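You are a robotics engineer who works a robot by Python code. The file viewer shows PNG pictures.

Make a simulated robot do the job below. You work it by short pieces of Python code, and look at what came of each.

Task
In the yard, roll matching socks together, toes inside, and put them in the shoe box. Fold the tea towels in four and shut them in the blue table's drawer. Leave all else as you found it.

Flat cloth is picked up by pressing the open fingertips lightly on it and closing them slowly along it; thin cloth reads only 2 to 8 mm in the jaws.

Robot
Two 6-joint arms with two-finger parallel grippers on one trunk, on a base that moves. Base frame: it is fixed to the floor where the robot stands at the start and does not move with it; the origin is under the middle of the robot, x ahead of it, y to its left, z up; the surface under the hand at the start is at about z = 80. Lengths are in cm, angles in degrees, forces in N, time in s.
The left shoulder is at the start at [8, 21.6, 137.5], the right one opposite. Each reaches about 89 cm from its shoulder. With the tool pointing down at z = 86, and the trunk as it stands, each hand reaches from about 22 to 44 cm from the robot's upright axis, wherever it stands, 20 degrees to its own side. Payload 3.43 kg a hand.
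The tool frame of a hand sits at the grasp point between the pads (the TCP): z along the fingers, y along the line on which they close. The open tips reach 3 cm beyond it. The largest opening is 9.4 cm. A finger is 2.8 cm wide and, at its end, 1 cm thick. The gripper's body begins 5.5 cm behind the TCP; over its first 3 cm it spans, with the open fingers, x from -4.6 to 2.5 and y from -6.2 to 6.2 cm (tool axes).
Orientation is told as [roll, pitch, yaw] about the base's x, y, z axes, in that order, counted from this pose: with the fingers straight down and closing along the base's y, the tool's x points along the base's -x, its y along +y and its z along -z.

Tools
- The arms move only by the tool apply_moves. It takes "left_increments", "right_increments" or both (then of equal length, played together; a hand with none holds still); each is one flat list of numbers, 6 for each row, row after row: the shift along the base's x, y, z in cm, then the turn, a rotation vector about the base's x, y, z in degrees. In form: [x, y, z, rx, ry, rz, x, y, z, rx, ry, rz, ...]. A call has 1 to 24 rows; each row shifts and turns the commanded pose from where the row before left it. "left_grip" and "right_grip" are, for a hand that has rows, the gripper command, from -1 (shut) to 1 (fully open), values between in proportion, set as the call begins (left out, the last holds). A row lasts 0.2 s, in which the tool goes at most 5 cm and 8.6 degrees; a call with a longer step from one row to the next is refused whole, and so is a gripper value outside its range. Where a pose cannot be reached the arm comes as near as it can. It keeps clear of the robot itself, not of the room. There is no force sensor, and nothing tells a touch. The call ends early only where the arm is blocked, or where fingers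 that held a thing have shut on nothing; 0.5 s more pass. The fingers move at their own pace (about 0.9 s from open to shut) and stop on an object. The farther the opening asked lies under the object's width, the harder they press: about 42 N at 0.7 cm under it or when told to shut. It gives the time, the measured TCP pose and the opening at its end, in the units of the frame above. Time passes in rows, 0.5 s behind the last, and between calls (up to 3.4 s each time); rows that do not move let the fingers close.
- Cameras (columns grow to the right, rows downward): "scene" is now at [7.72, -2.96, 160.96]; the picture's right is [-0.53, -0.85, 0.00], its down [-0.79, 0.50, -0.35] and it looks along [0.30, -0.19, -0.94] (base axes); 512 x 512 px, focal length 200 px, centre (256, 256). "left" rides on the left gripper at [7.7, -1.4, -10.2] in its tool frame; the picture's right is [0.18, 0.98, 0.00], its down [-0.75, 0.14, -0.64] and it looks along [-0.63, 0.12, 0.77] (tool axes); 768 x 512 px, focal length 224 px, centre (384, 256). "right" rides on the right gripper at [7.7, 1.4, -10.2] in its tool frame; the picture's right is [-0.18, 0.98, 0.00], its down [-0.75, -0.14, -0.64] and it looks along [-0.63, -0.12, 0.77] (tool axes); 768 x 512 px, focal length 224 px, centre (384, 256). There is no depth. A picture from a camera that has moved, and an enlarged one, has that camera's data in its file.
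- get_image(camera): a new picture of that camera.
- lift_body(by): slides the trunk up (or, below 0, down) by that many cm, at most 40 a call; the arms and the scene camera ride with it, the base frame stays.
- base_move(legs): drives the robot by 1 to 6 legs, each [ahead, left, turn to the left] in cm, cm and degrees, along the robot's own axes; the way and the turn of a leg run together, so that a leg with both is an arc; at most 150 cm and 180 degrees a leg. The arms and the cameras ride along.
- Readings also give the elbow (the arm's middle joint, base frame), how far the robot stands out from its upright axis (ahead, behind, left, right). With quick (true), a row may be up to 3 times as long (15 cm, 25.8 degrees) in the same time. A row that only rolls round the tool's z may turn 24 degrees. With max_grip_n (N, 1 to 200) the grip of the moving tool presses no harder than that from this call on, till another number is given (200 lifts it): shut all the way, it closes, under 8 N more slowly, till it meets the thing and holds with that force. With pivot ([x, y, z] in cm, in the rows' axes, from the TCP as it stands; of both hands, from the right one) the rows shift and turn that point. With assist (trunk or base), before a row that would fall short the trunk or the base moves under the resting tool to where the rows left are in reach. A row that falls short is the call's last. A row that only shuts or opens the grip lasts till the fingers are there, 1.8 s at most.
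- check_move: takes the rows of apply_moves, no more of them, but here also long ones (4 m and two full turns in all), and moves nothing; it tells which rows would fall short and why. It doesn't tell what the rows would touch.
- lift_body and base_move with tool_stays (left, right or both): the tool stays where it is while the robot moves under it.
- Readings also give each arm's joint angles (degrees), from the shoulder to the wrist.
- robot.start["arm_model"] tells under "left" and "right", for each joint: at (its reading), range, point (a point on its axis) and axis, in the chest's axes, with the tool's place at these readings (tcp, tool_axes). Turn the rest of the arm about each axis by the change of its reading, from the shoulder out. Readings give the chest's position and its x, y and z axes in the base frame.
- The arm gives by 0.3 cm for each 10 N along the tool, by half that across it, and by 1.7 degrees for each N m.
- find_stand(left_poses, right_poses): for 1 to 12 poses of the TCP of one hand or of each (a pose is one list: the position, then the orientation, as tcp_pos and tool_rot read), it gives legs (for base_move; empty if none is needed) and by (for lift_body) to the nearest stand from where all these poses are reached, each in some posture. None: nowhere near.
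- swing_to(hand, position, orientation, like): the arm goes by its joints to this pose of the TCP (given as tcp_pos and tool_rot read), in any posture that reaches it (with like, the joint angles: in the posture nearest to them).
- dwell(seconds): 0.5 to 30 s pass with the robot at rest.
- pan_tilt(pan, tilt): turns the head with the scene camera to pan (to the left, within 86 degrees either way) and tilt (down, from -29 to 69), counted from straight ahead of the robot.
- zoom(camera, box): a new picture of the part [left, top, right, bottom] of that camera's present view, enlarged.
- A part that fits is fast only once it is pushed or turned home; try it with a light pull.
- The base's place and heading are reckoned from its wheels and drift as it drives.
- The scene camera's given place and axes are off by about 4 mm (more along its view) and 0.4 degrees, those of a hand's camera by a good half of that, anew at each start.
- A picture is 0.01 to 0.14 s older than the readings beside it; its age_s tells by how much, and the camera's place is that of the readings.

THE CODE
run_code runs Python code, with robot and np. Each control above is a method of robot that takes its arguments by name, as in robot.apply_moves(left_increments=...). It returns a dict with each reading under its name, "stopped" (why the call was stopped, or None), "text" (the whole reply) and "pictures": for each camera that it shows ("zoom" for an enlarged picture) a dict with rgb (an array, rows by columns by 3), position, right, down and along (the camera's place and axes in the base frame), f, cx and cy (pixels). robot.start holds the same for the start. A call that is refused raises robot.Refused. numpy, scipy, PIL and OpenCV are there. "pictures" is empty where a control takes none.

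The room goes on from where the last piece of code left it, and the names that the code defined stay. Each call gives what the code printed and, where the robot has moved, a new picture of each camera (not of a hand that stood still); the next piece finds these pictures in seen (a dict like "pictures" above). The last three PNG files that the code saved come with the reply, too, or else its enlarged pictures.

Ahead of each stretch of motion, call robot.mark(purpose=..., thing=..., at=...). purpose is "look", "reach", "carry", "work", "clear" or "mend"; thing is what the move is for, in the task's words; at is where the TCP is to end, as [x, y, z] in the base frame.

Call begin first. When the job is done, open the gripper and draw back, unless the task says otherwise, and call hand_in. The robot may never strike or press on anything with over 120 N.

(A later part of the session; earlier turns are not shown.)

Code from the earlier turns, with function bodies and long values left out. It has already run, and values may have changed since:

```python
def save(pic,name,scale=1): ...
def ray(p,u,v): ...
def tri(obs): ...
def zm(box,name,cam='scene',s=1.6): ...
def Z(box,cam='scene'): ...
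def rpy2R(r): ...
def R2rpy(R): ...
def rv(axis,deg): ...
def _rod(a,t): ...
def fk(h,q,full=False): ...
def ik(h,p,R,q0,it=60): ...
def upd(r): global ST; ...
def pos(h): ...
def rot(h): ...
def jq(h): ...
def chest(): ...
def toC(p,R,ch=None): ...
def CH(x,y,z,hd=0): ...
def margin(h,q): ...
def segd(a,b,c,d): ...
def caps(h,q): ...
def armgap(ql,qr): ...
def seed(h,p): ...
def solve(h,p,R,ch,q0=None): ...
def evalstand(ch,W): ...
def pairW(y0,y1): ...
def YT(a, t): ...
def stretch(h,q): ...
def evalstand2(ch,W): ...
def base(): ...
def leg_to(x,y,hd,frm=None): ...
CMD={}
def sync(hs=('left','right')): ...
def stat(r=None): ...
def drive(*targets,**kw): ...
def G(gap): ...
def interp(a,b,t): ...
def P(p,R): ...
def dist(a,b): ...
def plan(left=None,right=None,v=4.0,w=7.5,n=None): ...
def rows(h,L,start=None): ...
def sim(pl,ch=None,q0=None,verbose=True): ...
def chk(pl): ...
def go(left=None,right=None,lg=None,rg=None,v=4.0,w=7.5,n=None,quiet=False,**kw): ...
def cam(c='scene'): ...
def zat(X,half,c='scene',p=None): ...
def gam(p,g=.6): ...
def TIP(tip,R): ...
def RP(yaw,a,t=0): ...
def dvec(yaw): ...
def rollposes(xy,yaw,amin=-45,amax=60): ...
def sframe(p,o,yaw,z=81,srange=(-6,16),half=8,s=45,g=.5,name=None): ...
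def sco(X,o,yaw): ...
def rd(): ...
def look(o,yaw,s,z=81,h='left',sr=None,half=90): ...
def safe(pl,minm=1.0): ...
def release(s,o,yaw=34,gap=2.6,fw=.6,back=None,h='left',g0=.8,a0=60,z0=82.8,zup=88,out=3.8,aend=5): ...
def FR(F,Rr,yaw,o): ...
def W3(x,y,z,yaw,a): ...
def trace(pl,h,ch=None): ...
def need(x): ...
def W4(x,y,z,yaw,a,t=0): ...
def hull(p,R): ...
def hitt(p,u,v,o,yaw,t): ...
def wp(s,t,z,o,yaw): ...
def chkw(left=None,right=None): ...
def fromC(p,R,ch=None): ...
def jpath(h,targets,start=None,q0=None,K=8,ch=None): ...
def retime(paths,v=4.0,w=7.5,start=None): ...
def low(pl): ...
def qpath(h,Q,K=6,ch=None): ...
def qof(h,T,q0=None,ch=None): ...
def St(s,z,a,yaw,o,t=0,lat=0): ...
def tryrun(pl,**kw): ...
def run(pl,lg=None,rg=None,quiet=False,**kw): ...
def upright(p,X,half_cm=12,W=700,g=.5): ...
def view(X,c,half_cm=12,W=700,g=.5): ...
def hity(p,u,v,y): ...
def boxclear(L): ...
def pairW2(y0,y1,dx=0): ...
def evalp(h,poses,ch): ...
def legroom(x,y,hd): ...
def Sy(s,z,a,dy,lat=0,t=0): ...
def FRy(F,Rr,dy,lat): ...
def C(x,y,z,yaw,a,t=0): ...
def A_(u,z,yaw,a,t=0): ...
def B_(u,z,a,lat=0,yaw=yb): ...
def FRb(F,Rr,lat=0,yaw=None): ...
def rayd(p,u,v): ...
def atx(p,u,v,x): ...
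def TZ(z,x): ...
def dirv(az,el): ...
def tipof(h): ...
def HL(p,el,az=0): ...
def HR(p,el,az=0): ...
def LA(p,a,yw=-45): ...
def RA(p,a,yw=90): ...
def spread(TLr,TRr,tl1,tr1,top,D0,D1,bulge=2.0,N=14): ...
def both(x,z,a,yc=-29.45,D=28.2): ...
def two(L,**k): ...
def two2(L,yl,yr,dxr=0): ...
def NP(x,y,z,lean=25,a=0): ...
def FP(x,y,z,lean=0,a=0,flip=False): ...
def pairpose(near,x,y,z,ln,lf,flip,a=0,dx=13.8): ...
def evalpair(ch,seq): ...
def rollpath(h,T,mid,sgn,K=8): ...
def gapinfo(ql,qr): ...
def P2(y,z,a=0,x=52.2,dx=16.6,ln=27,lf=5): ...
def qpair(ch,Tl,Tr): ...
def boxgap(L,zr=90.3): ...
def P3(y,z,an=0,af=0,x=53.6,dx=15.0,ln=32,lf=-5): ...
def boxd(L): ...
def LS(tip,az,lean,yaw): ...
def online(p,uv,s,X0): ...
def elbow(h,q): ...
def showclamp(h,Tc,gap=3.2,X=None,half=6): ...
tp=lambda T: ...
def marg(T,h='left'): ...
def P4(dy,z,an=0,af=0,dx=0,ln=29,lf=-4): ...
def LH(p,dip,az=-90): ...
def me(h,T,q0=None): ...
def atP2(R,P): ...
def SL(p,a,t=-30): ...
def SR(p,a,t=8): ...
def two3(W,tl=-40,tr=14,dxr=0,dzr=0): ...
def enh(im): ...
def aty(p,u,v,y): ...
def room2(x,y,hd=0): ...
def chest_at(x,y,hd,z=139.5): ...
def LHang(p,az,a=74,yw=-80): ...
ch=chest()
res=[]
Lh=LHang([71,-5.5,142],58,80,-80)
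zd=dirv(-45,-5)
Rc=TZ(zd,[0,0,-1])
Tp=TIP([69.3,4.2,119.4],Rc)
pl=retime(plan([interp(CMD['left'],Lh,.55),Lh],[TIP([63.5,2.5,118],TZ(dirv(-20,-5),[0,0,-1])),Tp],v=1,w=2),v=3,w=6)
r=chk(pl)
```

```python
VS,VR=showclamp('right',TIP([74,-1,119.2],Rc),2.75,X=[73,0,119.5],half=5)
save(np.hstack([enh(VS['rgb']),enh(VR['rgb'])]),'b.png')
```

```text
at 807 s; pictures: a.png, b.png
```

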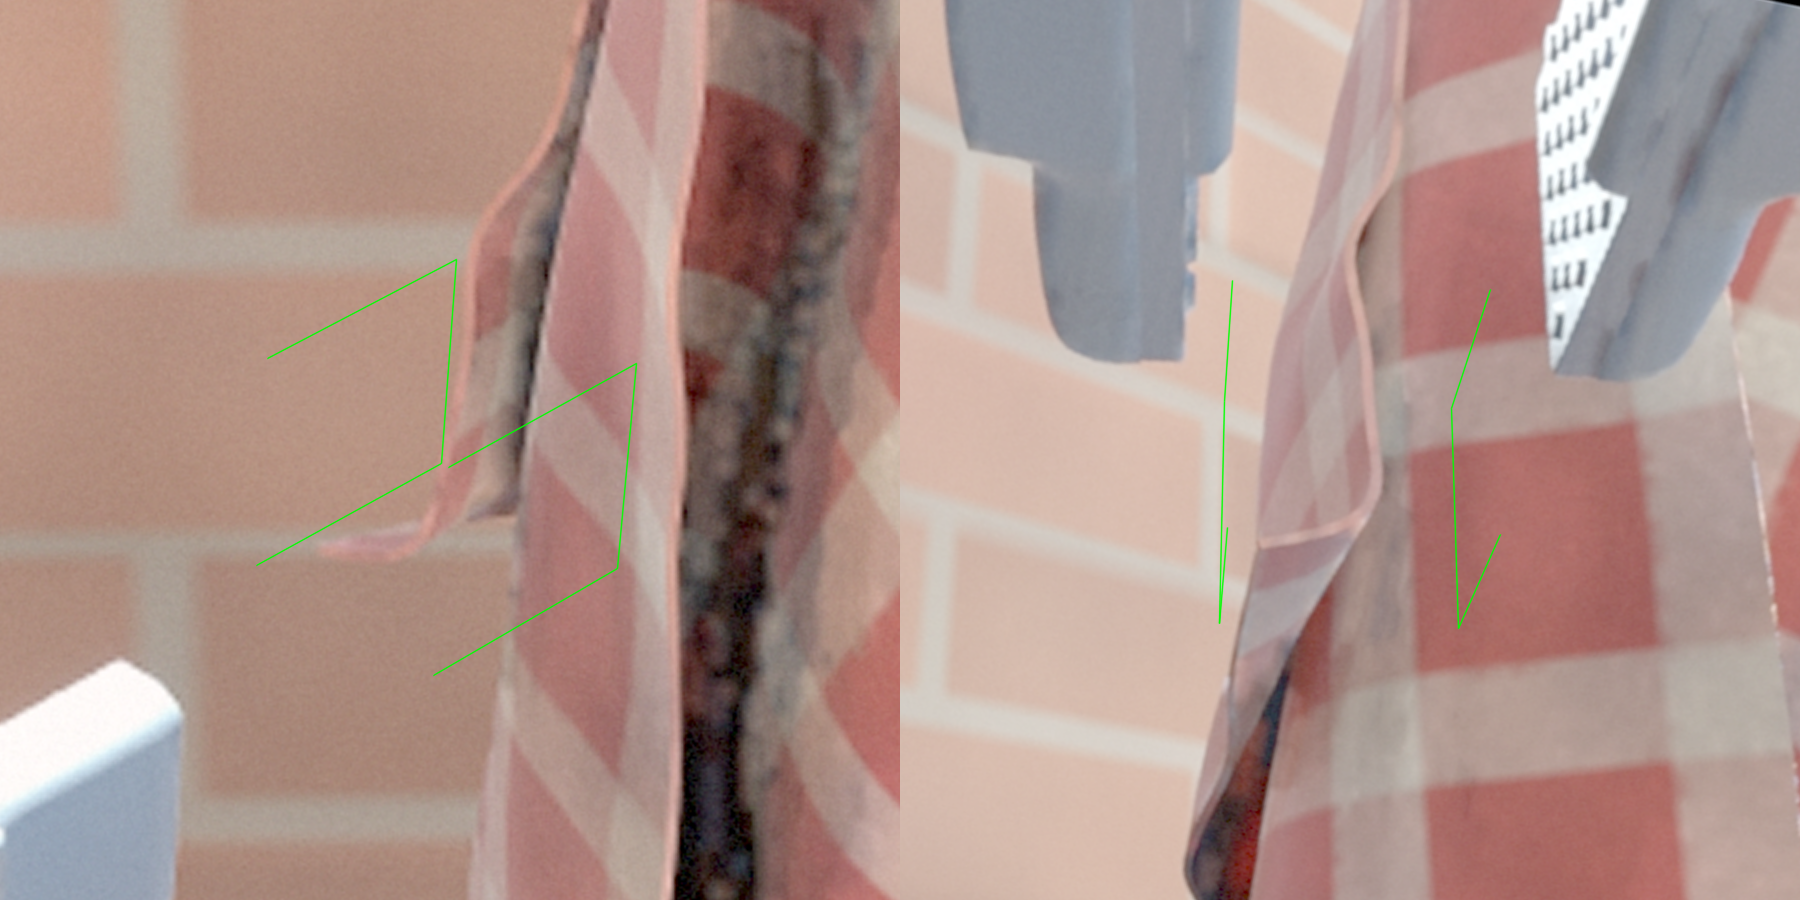

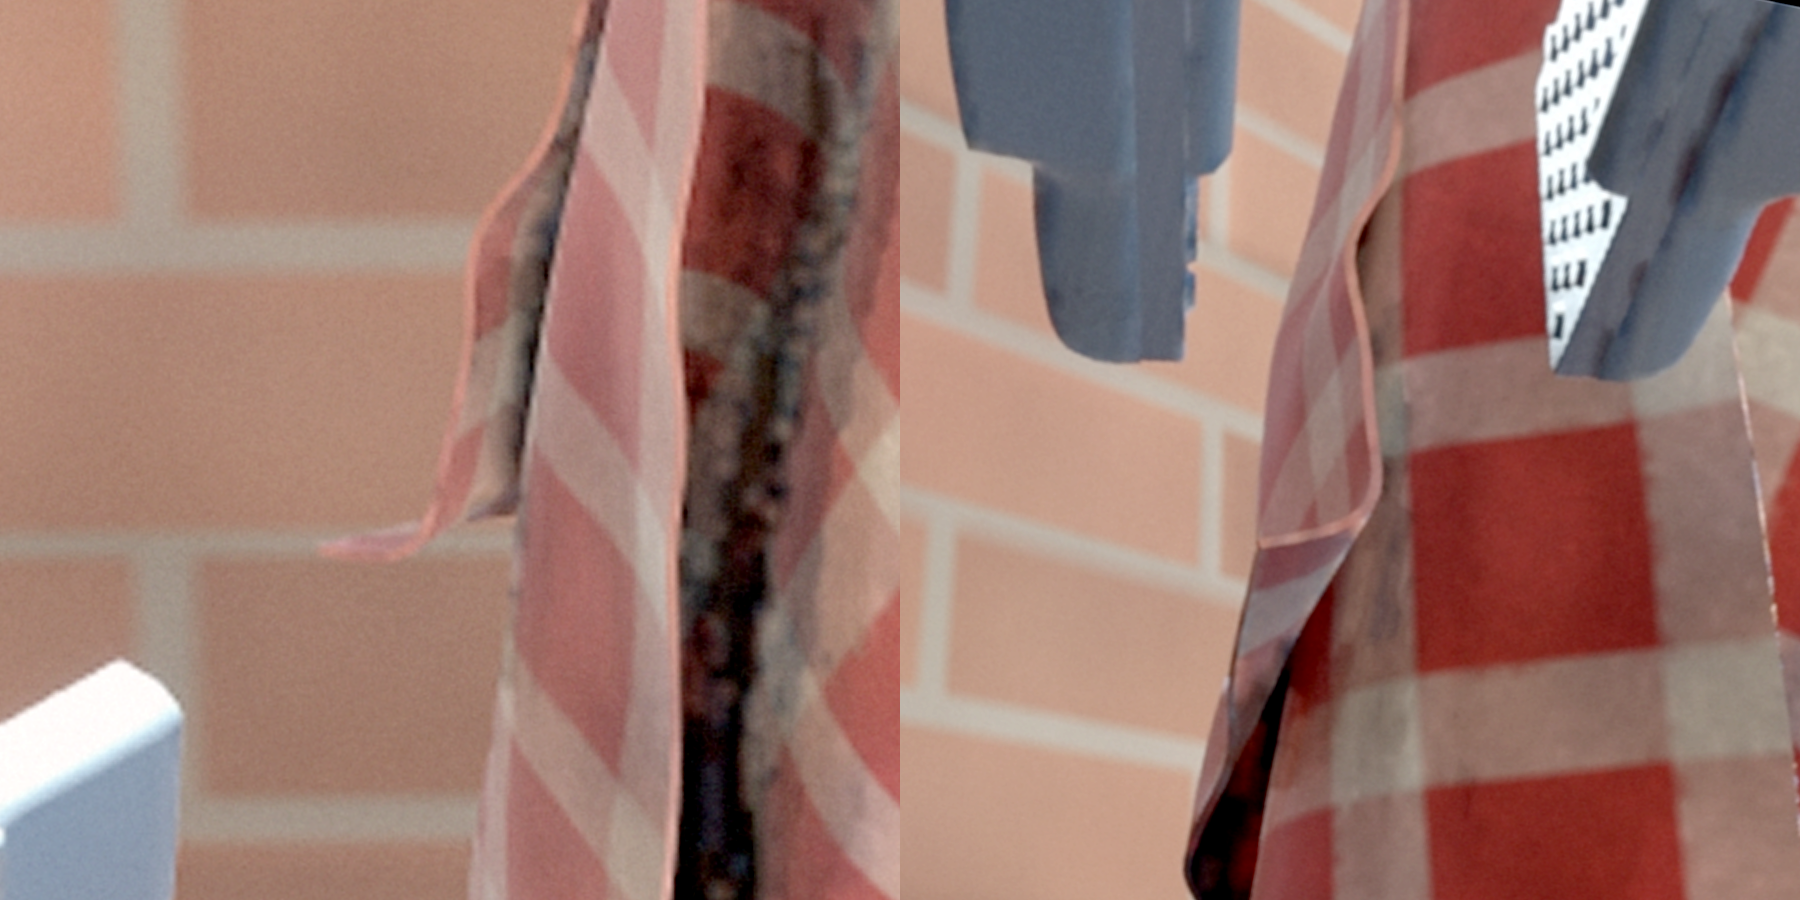

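```python
for k,(a,b) in {'corner':((320,548),(360,546)),'kink':((415,552),(465,520)),'h1':((450,435),(478,440)),'h2':((468,345),(466,350)),'h3':((473,240),(452,260)),'lh':((515,515),(395,645)),
 'f_edge':((680,560),(875,630)),'f1':((640,548),(757,645)),'f2':((537,450),(515,680)),'f3':((655,235),(732,335))}.items():
    X_,e=tri([(VS,*a),(VR,*b)]);print(k,X_.round(2),e)
VL=view([72,-1,120],'left',10,900,.5);save(enh(VL['rgb']),'b.png')
```

```text
corner [ 73.01   1.45 118.09] [0.02, 0.02]
kink [ 72.45   0.4  118.49] [0.0, 0.0]
h1 [ 7.283e+01 -1.000e-01  1.197e+02] [0.15, 0.15]
h2 [ 73.06  -0.26 120.85] [0.08, 0.08]
h3 [ 73.33  -0.32 122.08] [0.09, 0.09]
lh [ 74.34  -0.72 117.56] [0.09, 0.09]
f_edge [ 70.56  -3.05 118.46] [1.24, 1.24]
f1 [ 71.56  -2.57 118.16] [0.96, 0.96]
f2 [ 74.05  -1.48 117.81] [0.8, 0.8]
f3 [ 71.9   -2.82 122.2 ] [1.06, 1.06]
at 807 s; pictures: b.png
```

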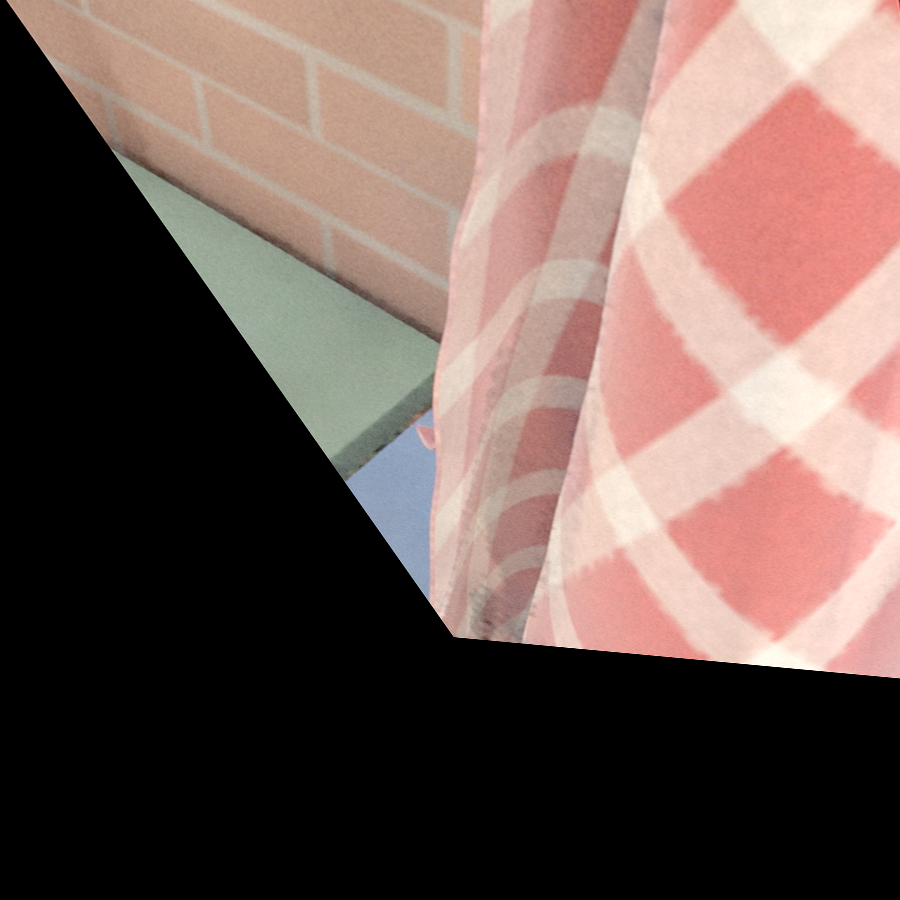

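```python
zd=dirv(-22,-12);Rc=TZ(zd,[0,0,-1]);Tc=TIP([74.8,0.04,118.9],Rc);Tp=TIP(np.array([74.8,0.04,118.9])-3.6*zd,Rc)
pl=plan(None,[Tp,Tc],v=1.5,w=7);sim(pl);r=chk(pl)
if 'every row' in r['text']:
    robot.mark(purpose='reach',thing='red tea towel',at=[float(x) for x in Tc[0]])
    run(pl)
    VS,VR=showclamp('right',Tc,2.75,X=[73.8,0,119],half=4.5)
```

```text
sim rows 7 {'right': 'err 0.0 margin 28 step 8 q [-35  30  91 -61 -70  49]'} armgap 8.3
check: every row is in reach
t=808.8 base [3.88, 1.08, -0.2] chestz 139.5
 l [69.38, -8.22, 142.55] [80.0, -9.9, -30.3] gap 0.22 q [-46, 80, 34, -86, -107, -12]
 r [72.03, 1.03, 119.48] [0.1, -77.9, -21.9] gap 2.75 q [-35, 30, 92, -61, -70, 49]
at 811 s; pictures: scene, right, a.png
```

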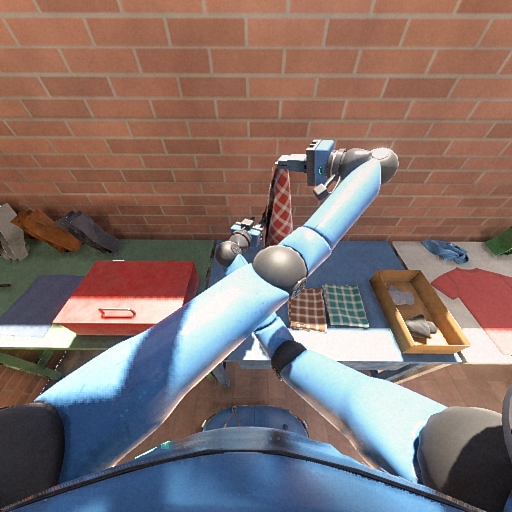

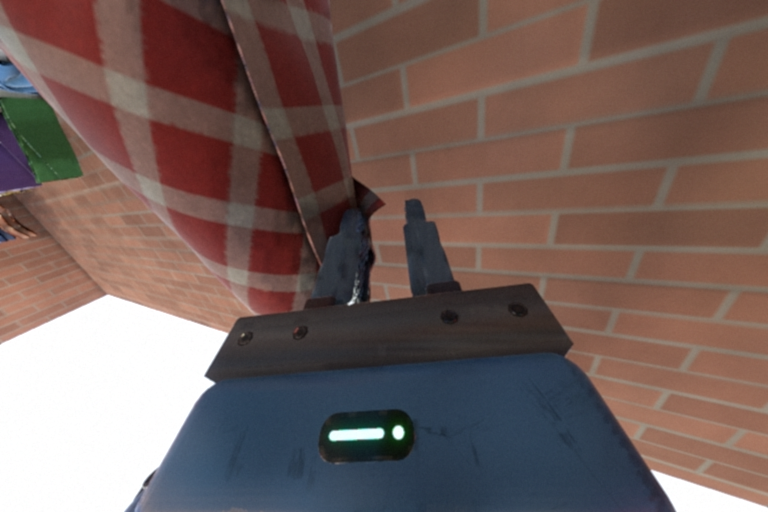

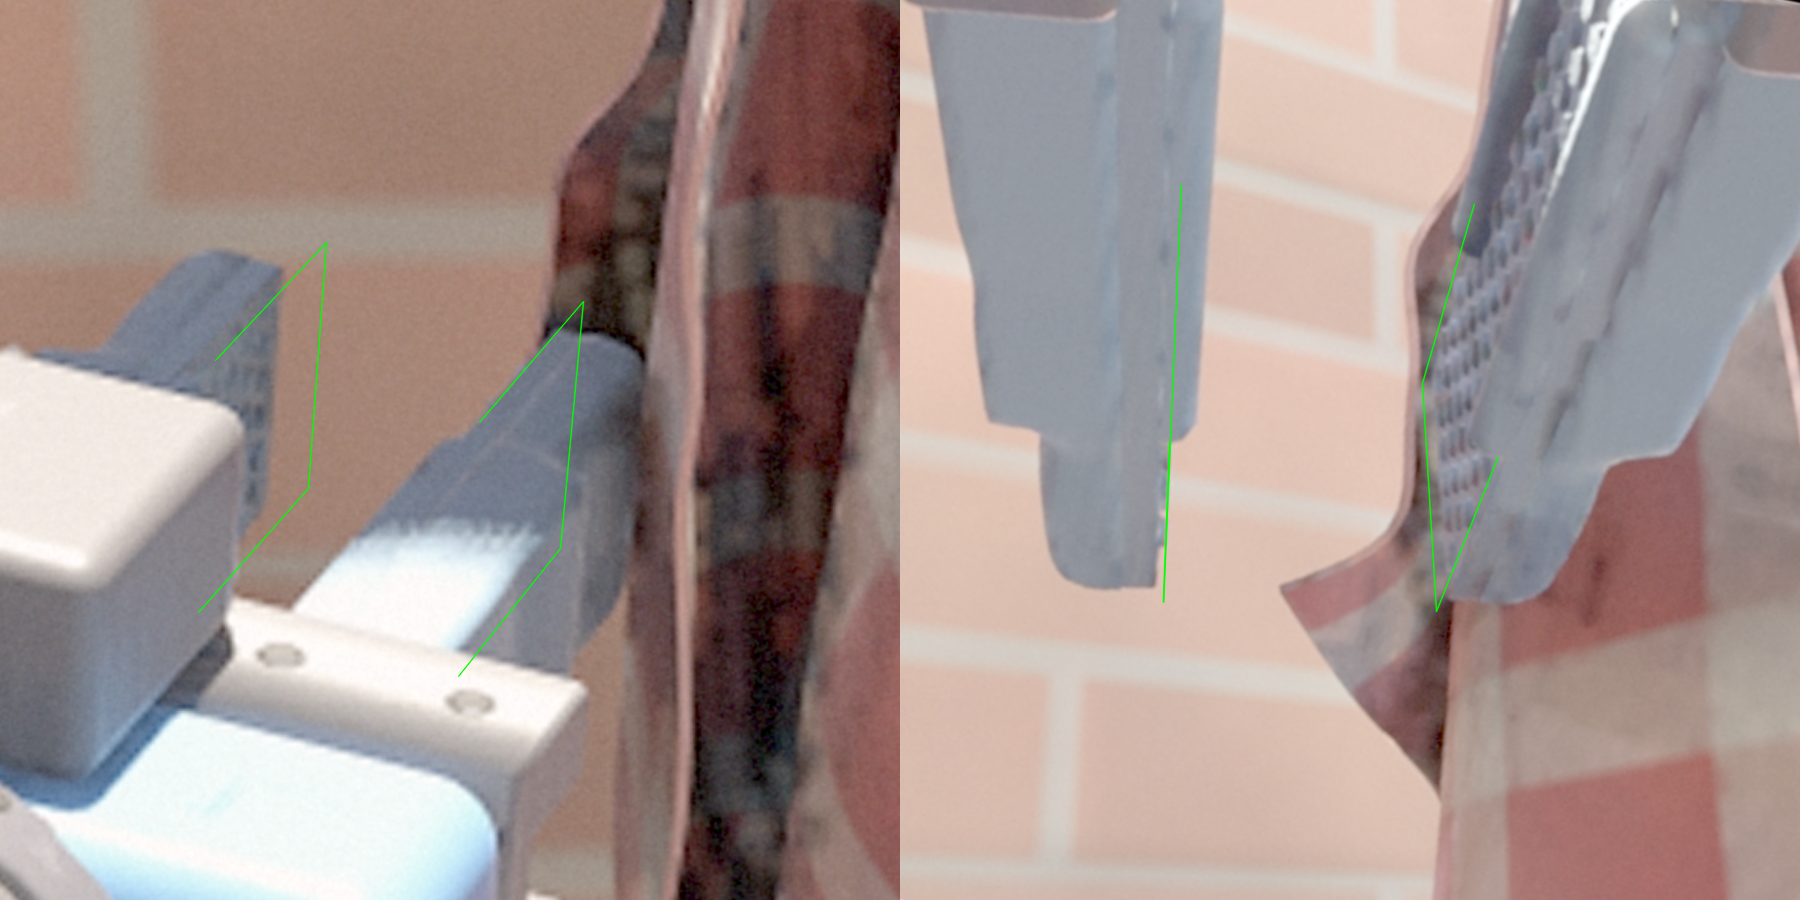

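```python
T_=(pos('right'),rot('right'));tip=T_[0]+3*T_[1][:,2]
for k,(a,b) in {'h3':((556,180),(514,258)),'h2':((553,272),(511,365)),'ftip':((545,330),(535,385))}.items():
    X_,e=tri([(VS,*a),(VR,*b)]);print(k,X_.round(2),e,'tool',(T_[1].T@(X_-tip)).round(2))
for z in(117.8,118.1,118.4): 
    d=ray(VR,382,588);o=np.array(VR['position']);X_=o+d*(z-o[2])/d[2];print(z,'corner',X_.round(2),(T_[1].T@(X_-tip)).round(2))
    d=ray(VR,495,525);X_=o+d*(z+.4-o[2])/d[2];print('  kink',X_.round(2),(T_[1].T@(X_-tip)).round(2))
```

```text
h3 [ 74.48  -1.13 121.78] [0.08, 0.08] tool [-2.9  -1.09 -0.47]
h2 [ 74.63  -1.14 120.52] [0.11, 0.11] tool [-1.69 -1.05 -0.07]
ftip [ 74.15  -1.09 120.12] [0.16, 0.16] tool [-1.21 -1.18 -0.44]
117.8 corner [ 74.88   0.2  117.8 ] [1.02 0.28 0.24]
  kink [ 73.54  -0.36 118.2 ] [ 0.85 -0.73 -0.86]
118.1 corner [ 75.92  -0.32 118.1 ] [0.49 0.19 1.31]
  kink [ 74.38  -0.86 118.5 ] [ 0.35 -0.89  0.02]
118.4 corner [ 76.95  -0.84 118.4 ] [-0.05  0.09  2.37]
  kink [ 75.22  -1.37 118.8 ] [-0.14 -1.05  0.91]
at 811 s; pictures: none, as the robot has not moved
```

```python
n_=np.array([.375,.927,0]);t0=np.array([74.8,0.04,118.9])
Tc=TIP(t0+1.15*n_+.6*zd,Rc)
go(right=[TIP(t0+.6*n_+.15*zd,Rc),Tc],n=[2,2])
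VS,VR=showclamp('right',Tc,2.75,X=[74.3,0.3,119],half=4.5)
```

```text
t=812.6 base [3.88, 1.08, -0.2] chestz 139.5
 l [69.37, -8.18, 142.56] [80.0, -9.9, -30.3] gap 0.22 q [-46, 80, 34, -86, -107, -12]
 r [72.97, 1.9, 119.36] [0.0, -77.9, -21.9] gap 2.75 q [-35, 32, 88, -61, -69, 51]
at 813 s; pictures: scene, right, a.png
```

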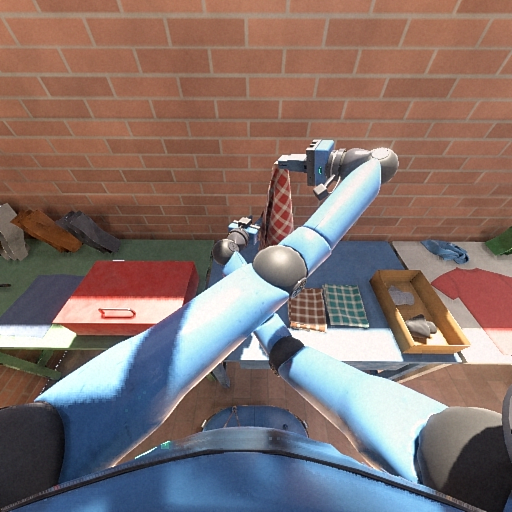

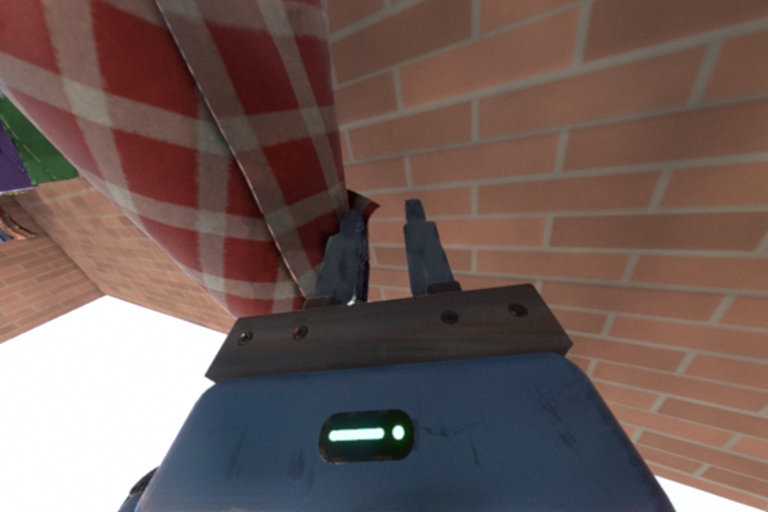

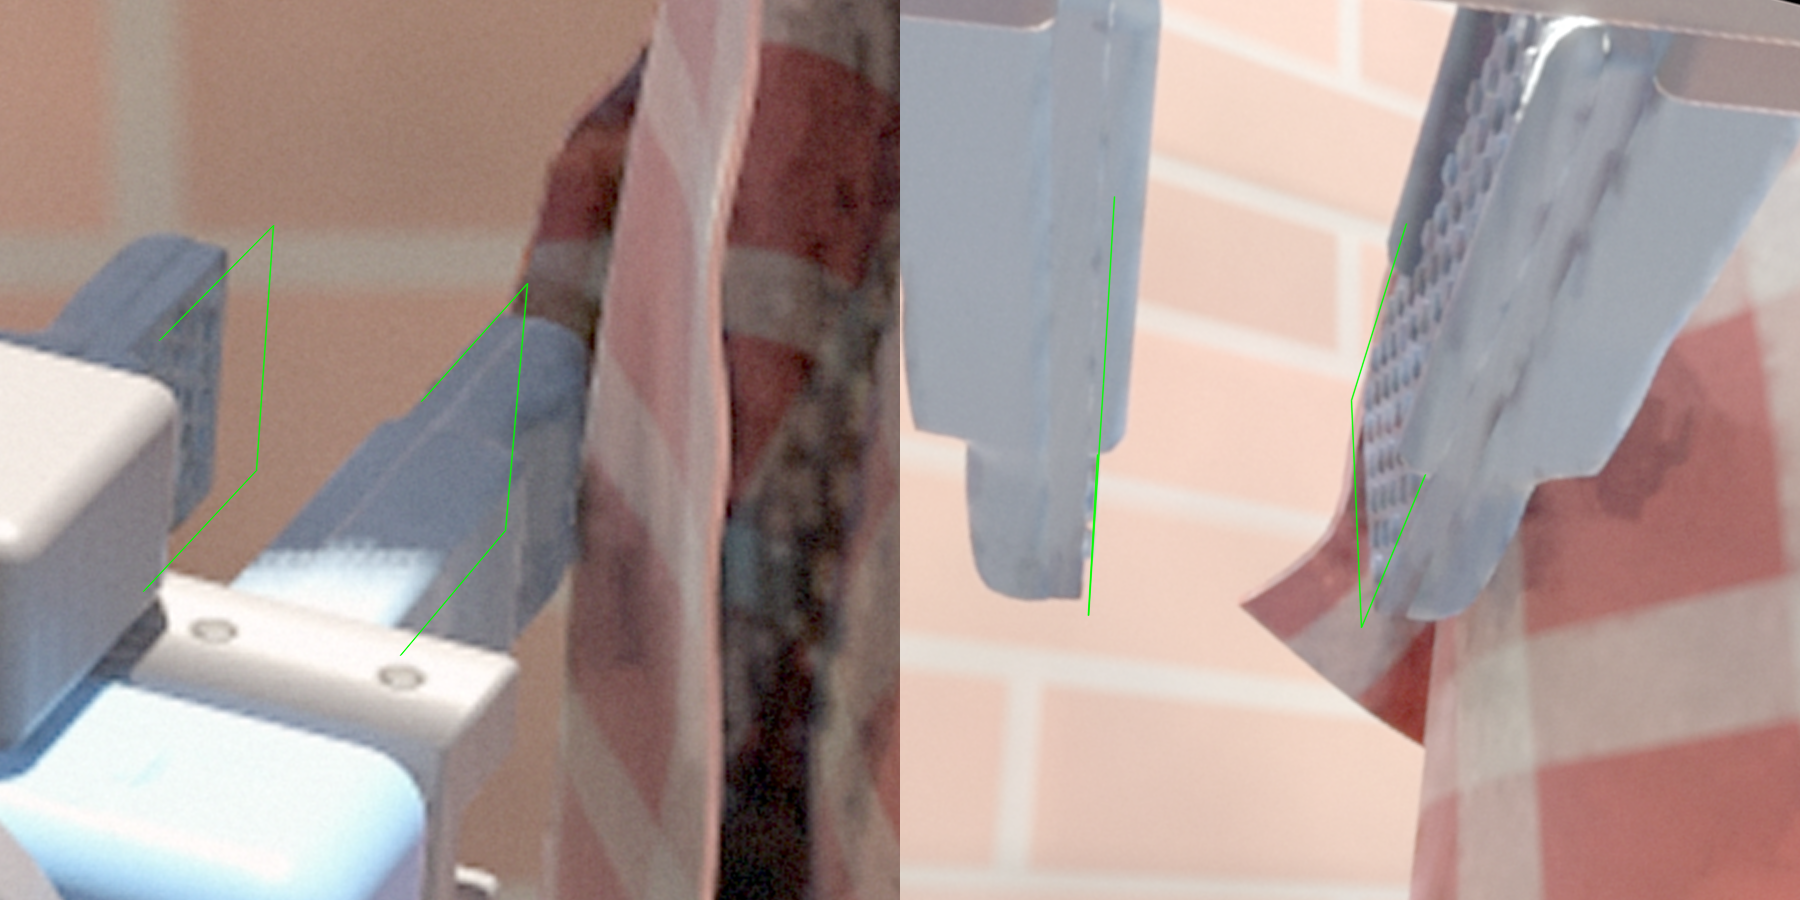

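```python
t1=t0+.7*n_+.2*zd+[0,0,-3.9];Tc=TIP(t1,Rc)
robot.mark(purpose='mend',thing='red tea towel',at=[float(x) for x in Tc[0]])
go(right=[Tc],n=[4])
```

```text
t=814.5 base [3.88, 1.08, -0.2] chestz 139.5
 l [69.36, -8.18, 142.56] [80.0, -9.9, -30.3] gap 0.22 q [-46, 80, 34, -86, -107, -12]
 r [72.41, 1.58, 115.56] [-0.2, -78.0, -21.7] gap 2.75 q [-35, 29, 87, -63, -67, 55]
at 815 s; pictures: scene, right
```

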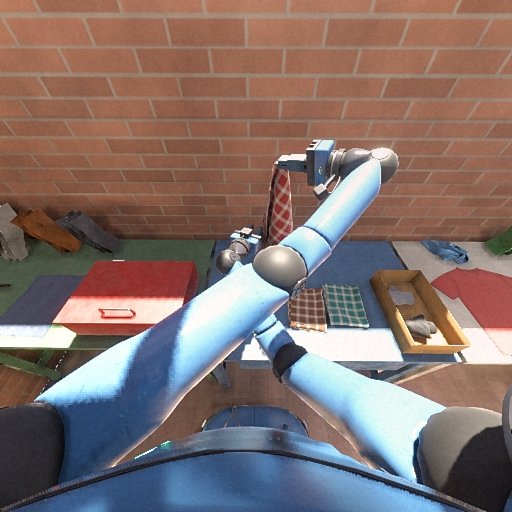

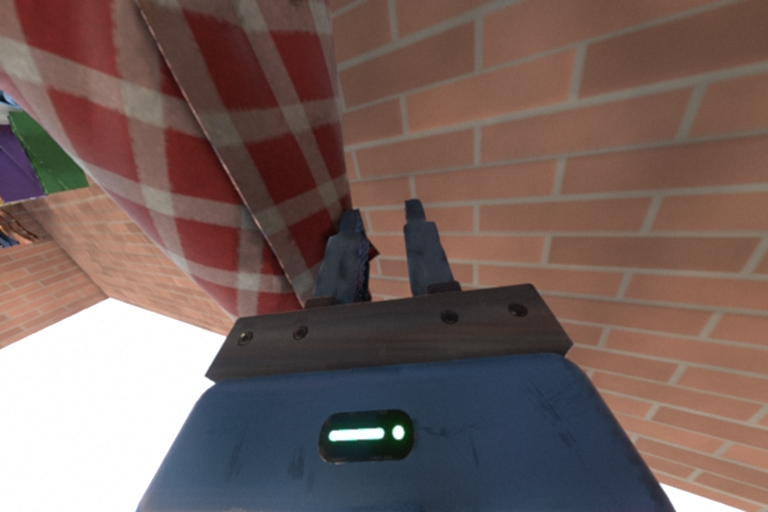

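```python
VS,VR=showclamp('right',TIP(t1+[0,0,3.7],Rc),2.75,X=[74,0.2,118],half=4.5)
```

```text
at 815 s; pictures: a.png
```

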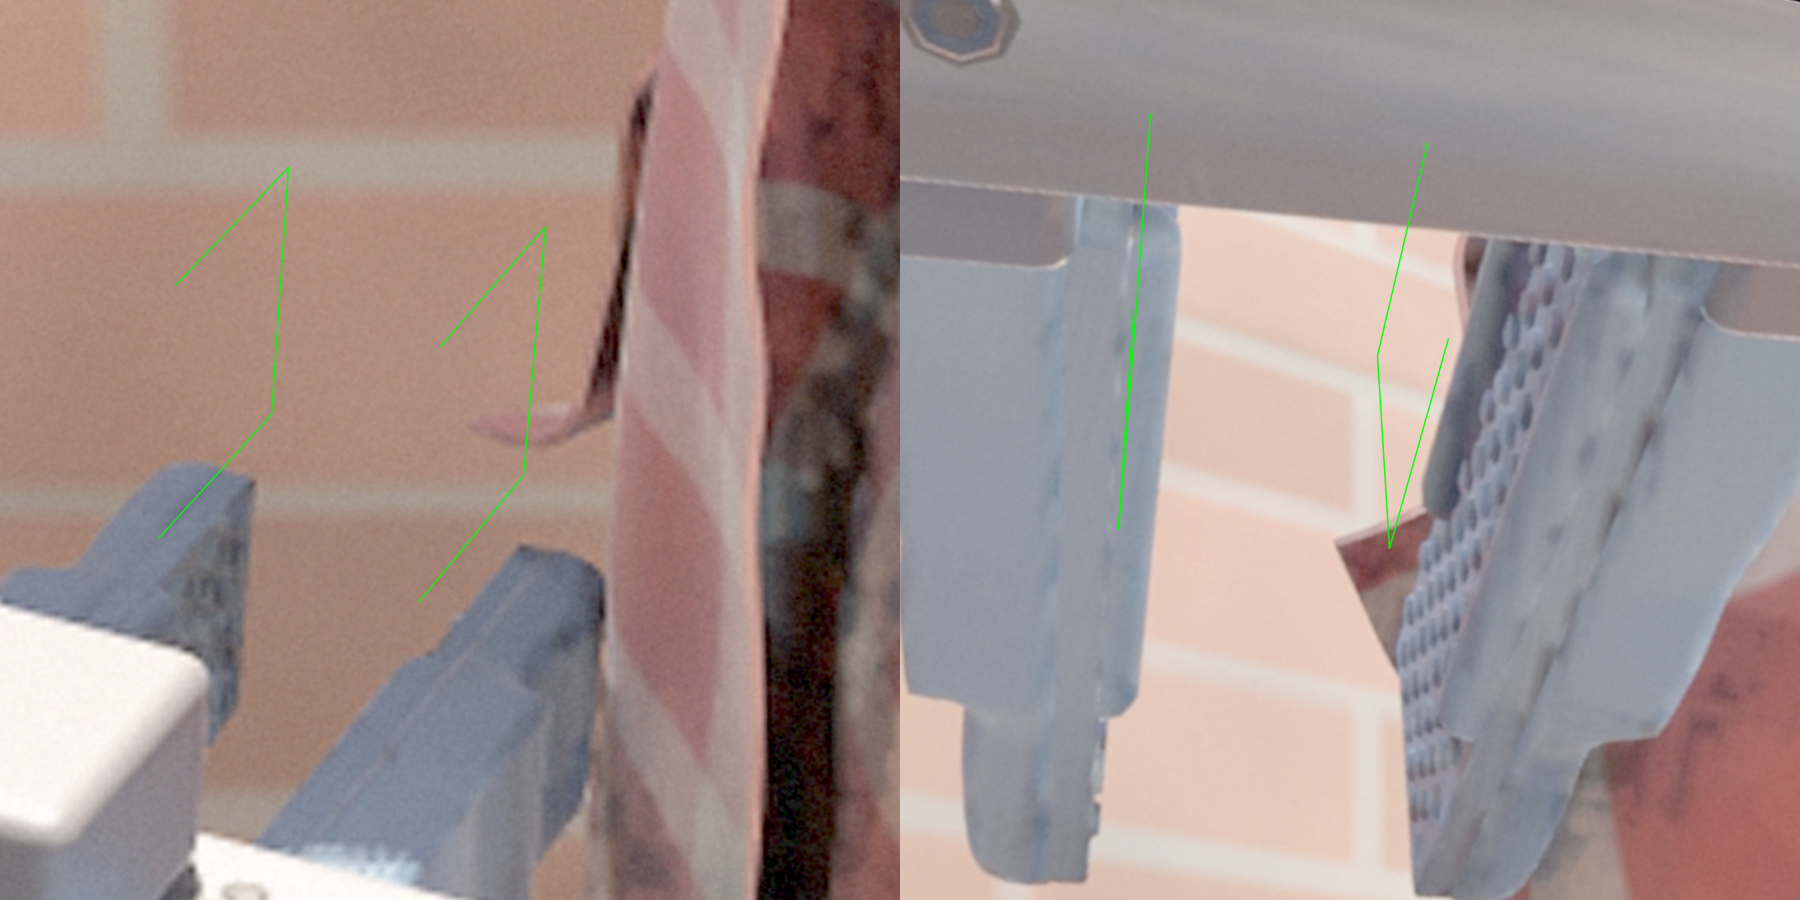

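```python
a_=np.array([.927,-.375,0]);zd=dirv(-24,-24);Rv=TZ(zd,n_)
def AN(al,n,z): return al*a_+n*n_+np.array([0,0,z])
Tp=TIP(AN(69.2,31.8,117.6),Rv)
pl=retime(plan(None,[TIP(AN(69.3,31,115.8),interp(CMD['right'],Tp,.2)[1]),Tp],v=1,w=2),v=2,w=8.3);sim(pl);r=chk(pl)
if 'every row' in r['text']:
    robot.mark(purpose='reach',thing='red tea towel',at=[float(x) for x in Tp[0]])
    run(pl,rg=3.0)
```

```text
sim rows 11 {'right': 'err 0.0 margin 34 step 9 q [-36  40  82 -54 -80 138]'} armgap 7.4
check: every row is in reach
t=817.7 base [3.88, 1.08, -0.2] chestz 139.5
 l [69.37, -8.17, 142.56] [80.0, -9.9, -30.3] gap 0.22 q [-46, 80, 34, -86, -107, -12]
 r [73.52, 4.57, 118.81] [66.1, -0.3, -114.1] gap 3.06 q [-36, 39, 82, -54, -80, 139]
at 818 s; pictures: scene, right
```

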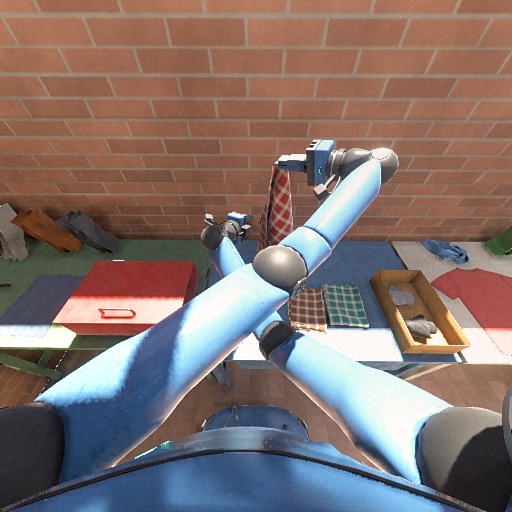

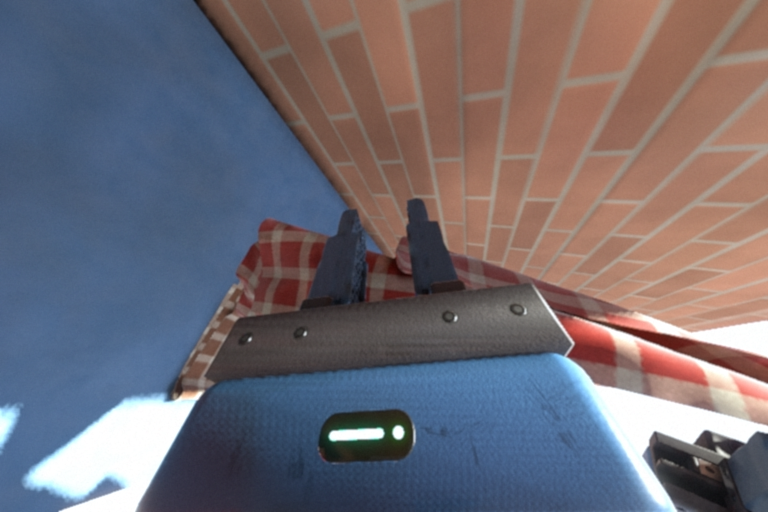

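```python
VS,VR=showclamp('right',TIP(AN(69.2,28.5,117.6),Rv),3.0,X=[73.5,0.6,118],half=4.5)
```

```text
at 818 s; pictures: a.png
```

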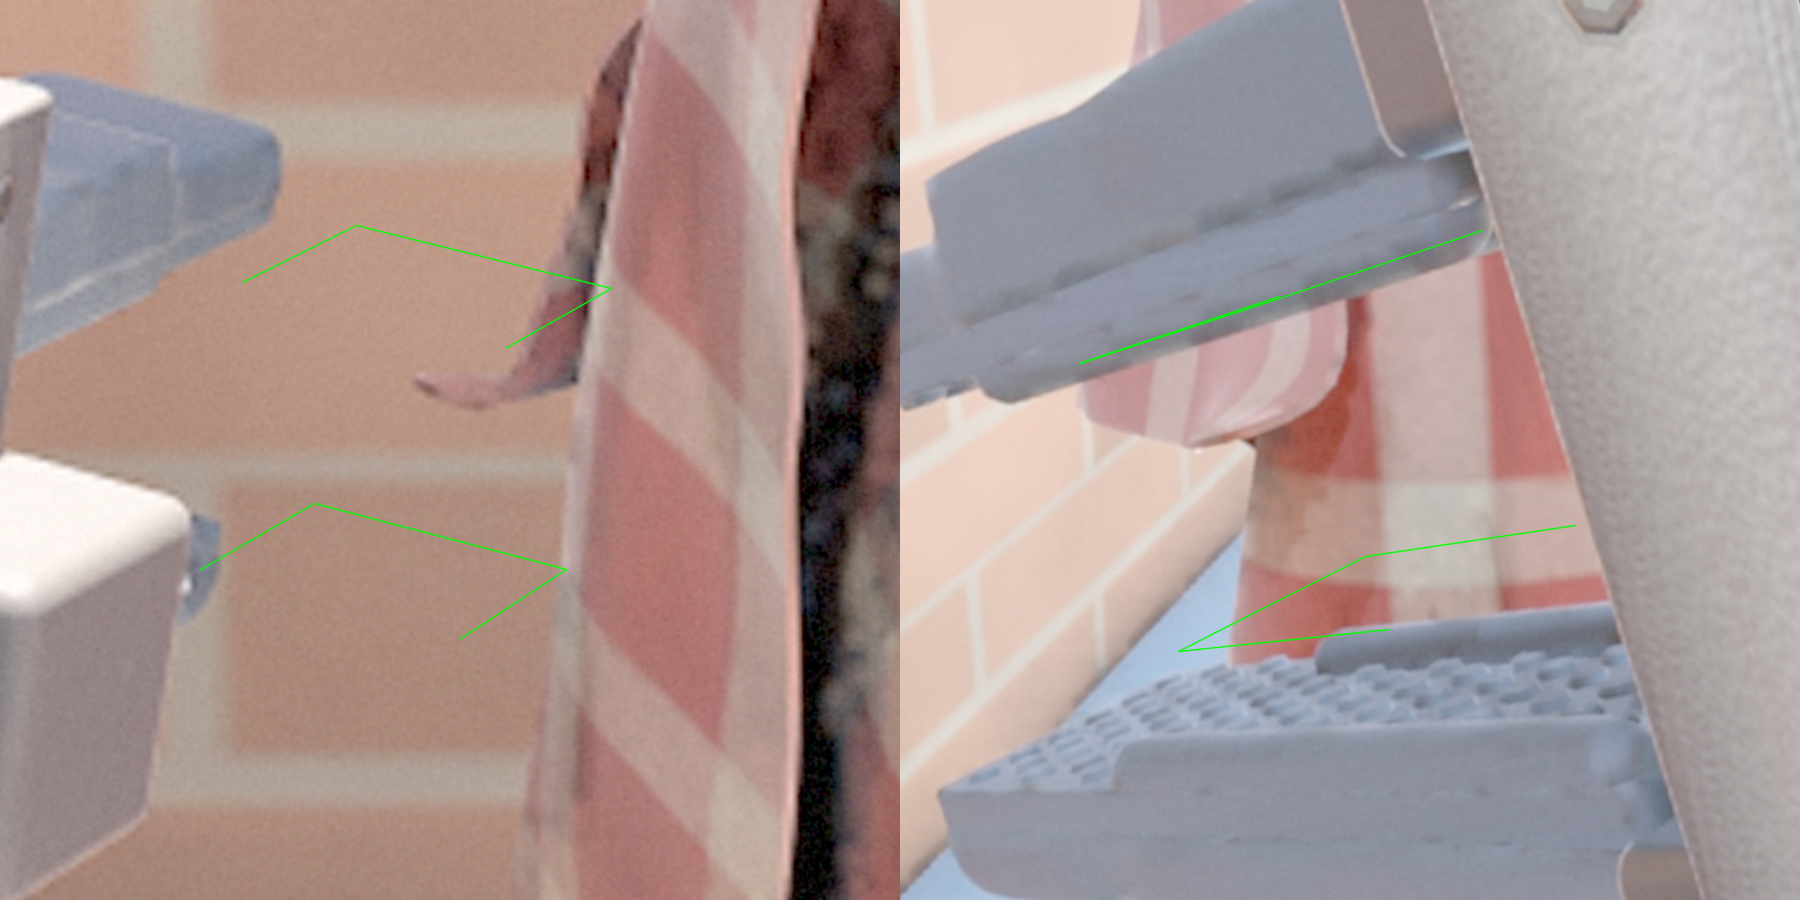

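```python
def an(X): return np.array([X@a_,X@n_,X[2]]).round(2)
for k,(a,b) in {'corner':((413,378),(292,450)),'kink':((482,408),(390,424)),'h1':((528,350),(441,368)),'lh':((578,380),(250,435))}.items():
    X_,e=tri([(VS,*a),(VR,*b)]);print(k,X_.round(2),an(X_),e)
print(an(tipof('right')))
```

```text
corner [ 75.     0.95 117.86] [ 69.17  29.01 117.86] [0.1, 0.1]
kink [ 74.23   0.27 118.02] [ 68.71  28.08 118.02] [0.05, 0.05]
h1 [ 73.95  -0.17 118.71] [ 68.61  27.57 118.71] [0.16, 0.16]
lh [ 76.17  -0.76 117.1 ] [ 70.9   27.86 117.1 ] [0.27, 0.27]
[ 69.2  31.8 117.6]
at 818 s; pictures: none, as the robot has not moved
```

```python
Tc=TIP(AN(71.0,28.65,117.15),Rv)
robot.mark(purpose='reach',thing='red tea towel',at=[float(x) for x in Tc[0]])
go(right=[TIP(AN(70.9,30.9,117.15),Rv),Tc],n=[1,3])
VS,VR=showclamp('right',Tc,3.0,X=[75,0.3,117.8],half=4)
```

```text
t=819.0 base [3.88, 1.08, -0.2] chestz 139.5
 l [69.39, -8.22, 142.55] [80.0, -9.9, -30.3] gap 0.22 q [-46, 80, 34, -86, -107, -12]
 r [74.03, 0.93, 118.3] [66.1, -0.5, -113.9] gap 3.06 q [-33, 37, 86, -52, -78, 136]
at 819 s; pictures: scene, right, a.png
```

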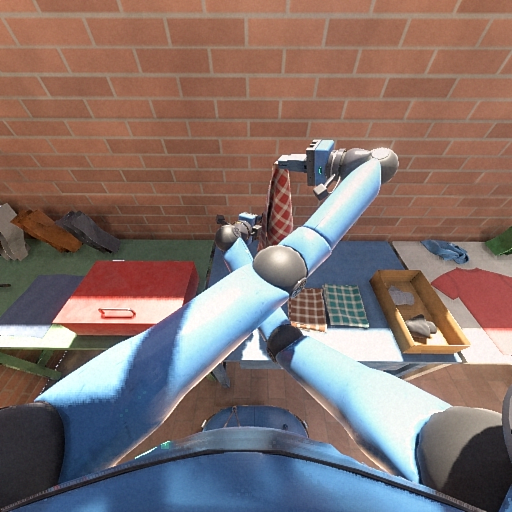

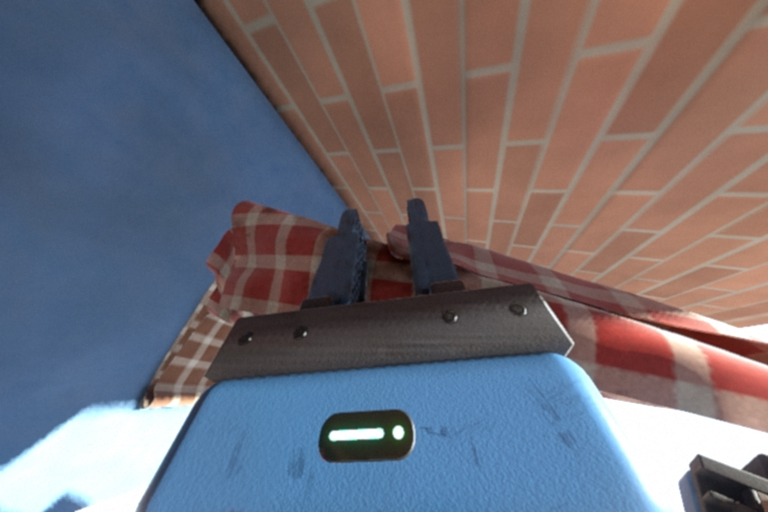

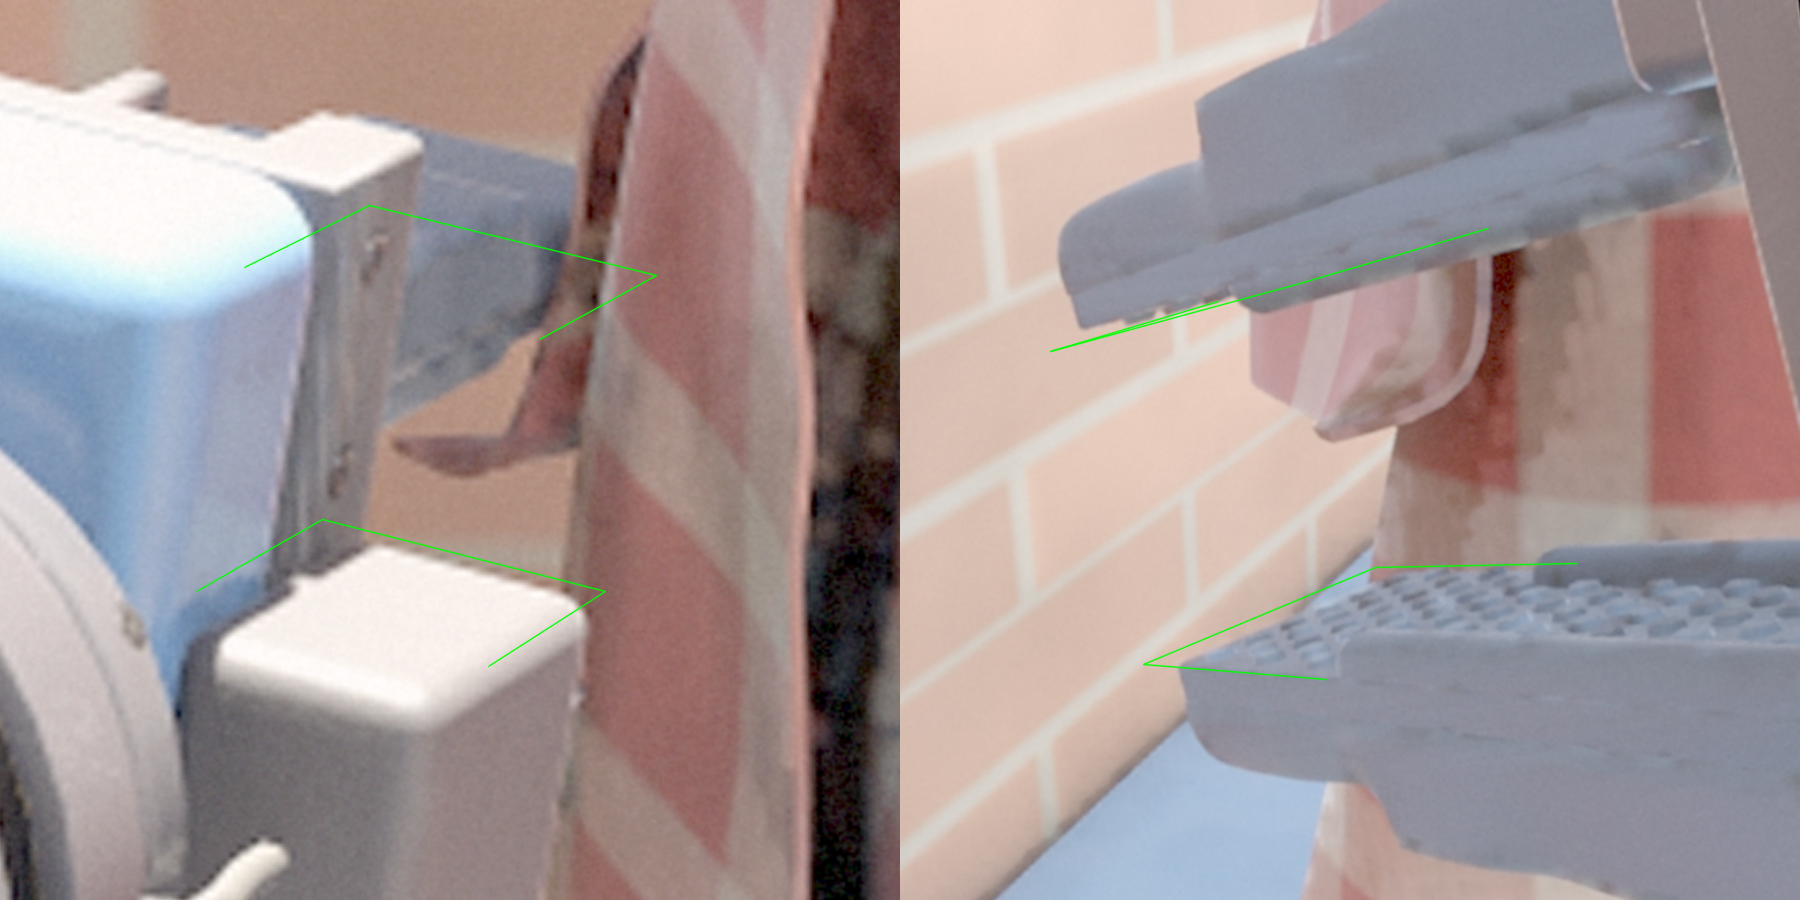

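```python
Tc=TIP(AN(71.0,28.4,117.35),Rv)
go(right=[Tc,Tc],rg=0,n=[1,3])
VS,VR=showclamp('right',Tc,.3,X=[75,0.3,117.8],half=4)
A=view(tipof('left'),'left',4,700,.5);save(A['rgb'],'b.png')
```

```text
t=820.1 base [3.88, 1.08, -0.2] chestz 139.5
 l [69.36, -8.18, 142.56] [80.0, -9.9, -30.3] gap 0.22 q [-46, 80, 34, -86, -107, -12]
 r [73.89, 0.75, 118.54] [66.1, -0.6, -113.9] gap 0.18 q [-33, 36, 87, -51, -79, 135]
at 821 s; pictures: scene, right, a.png, b.png
```

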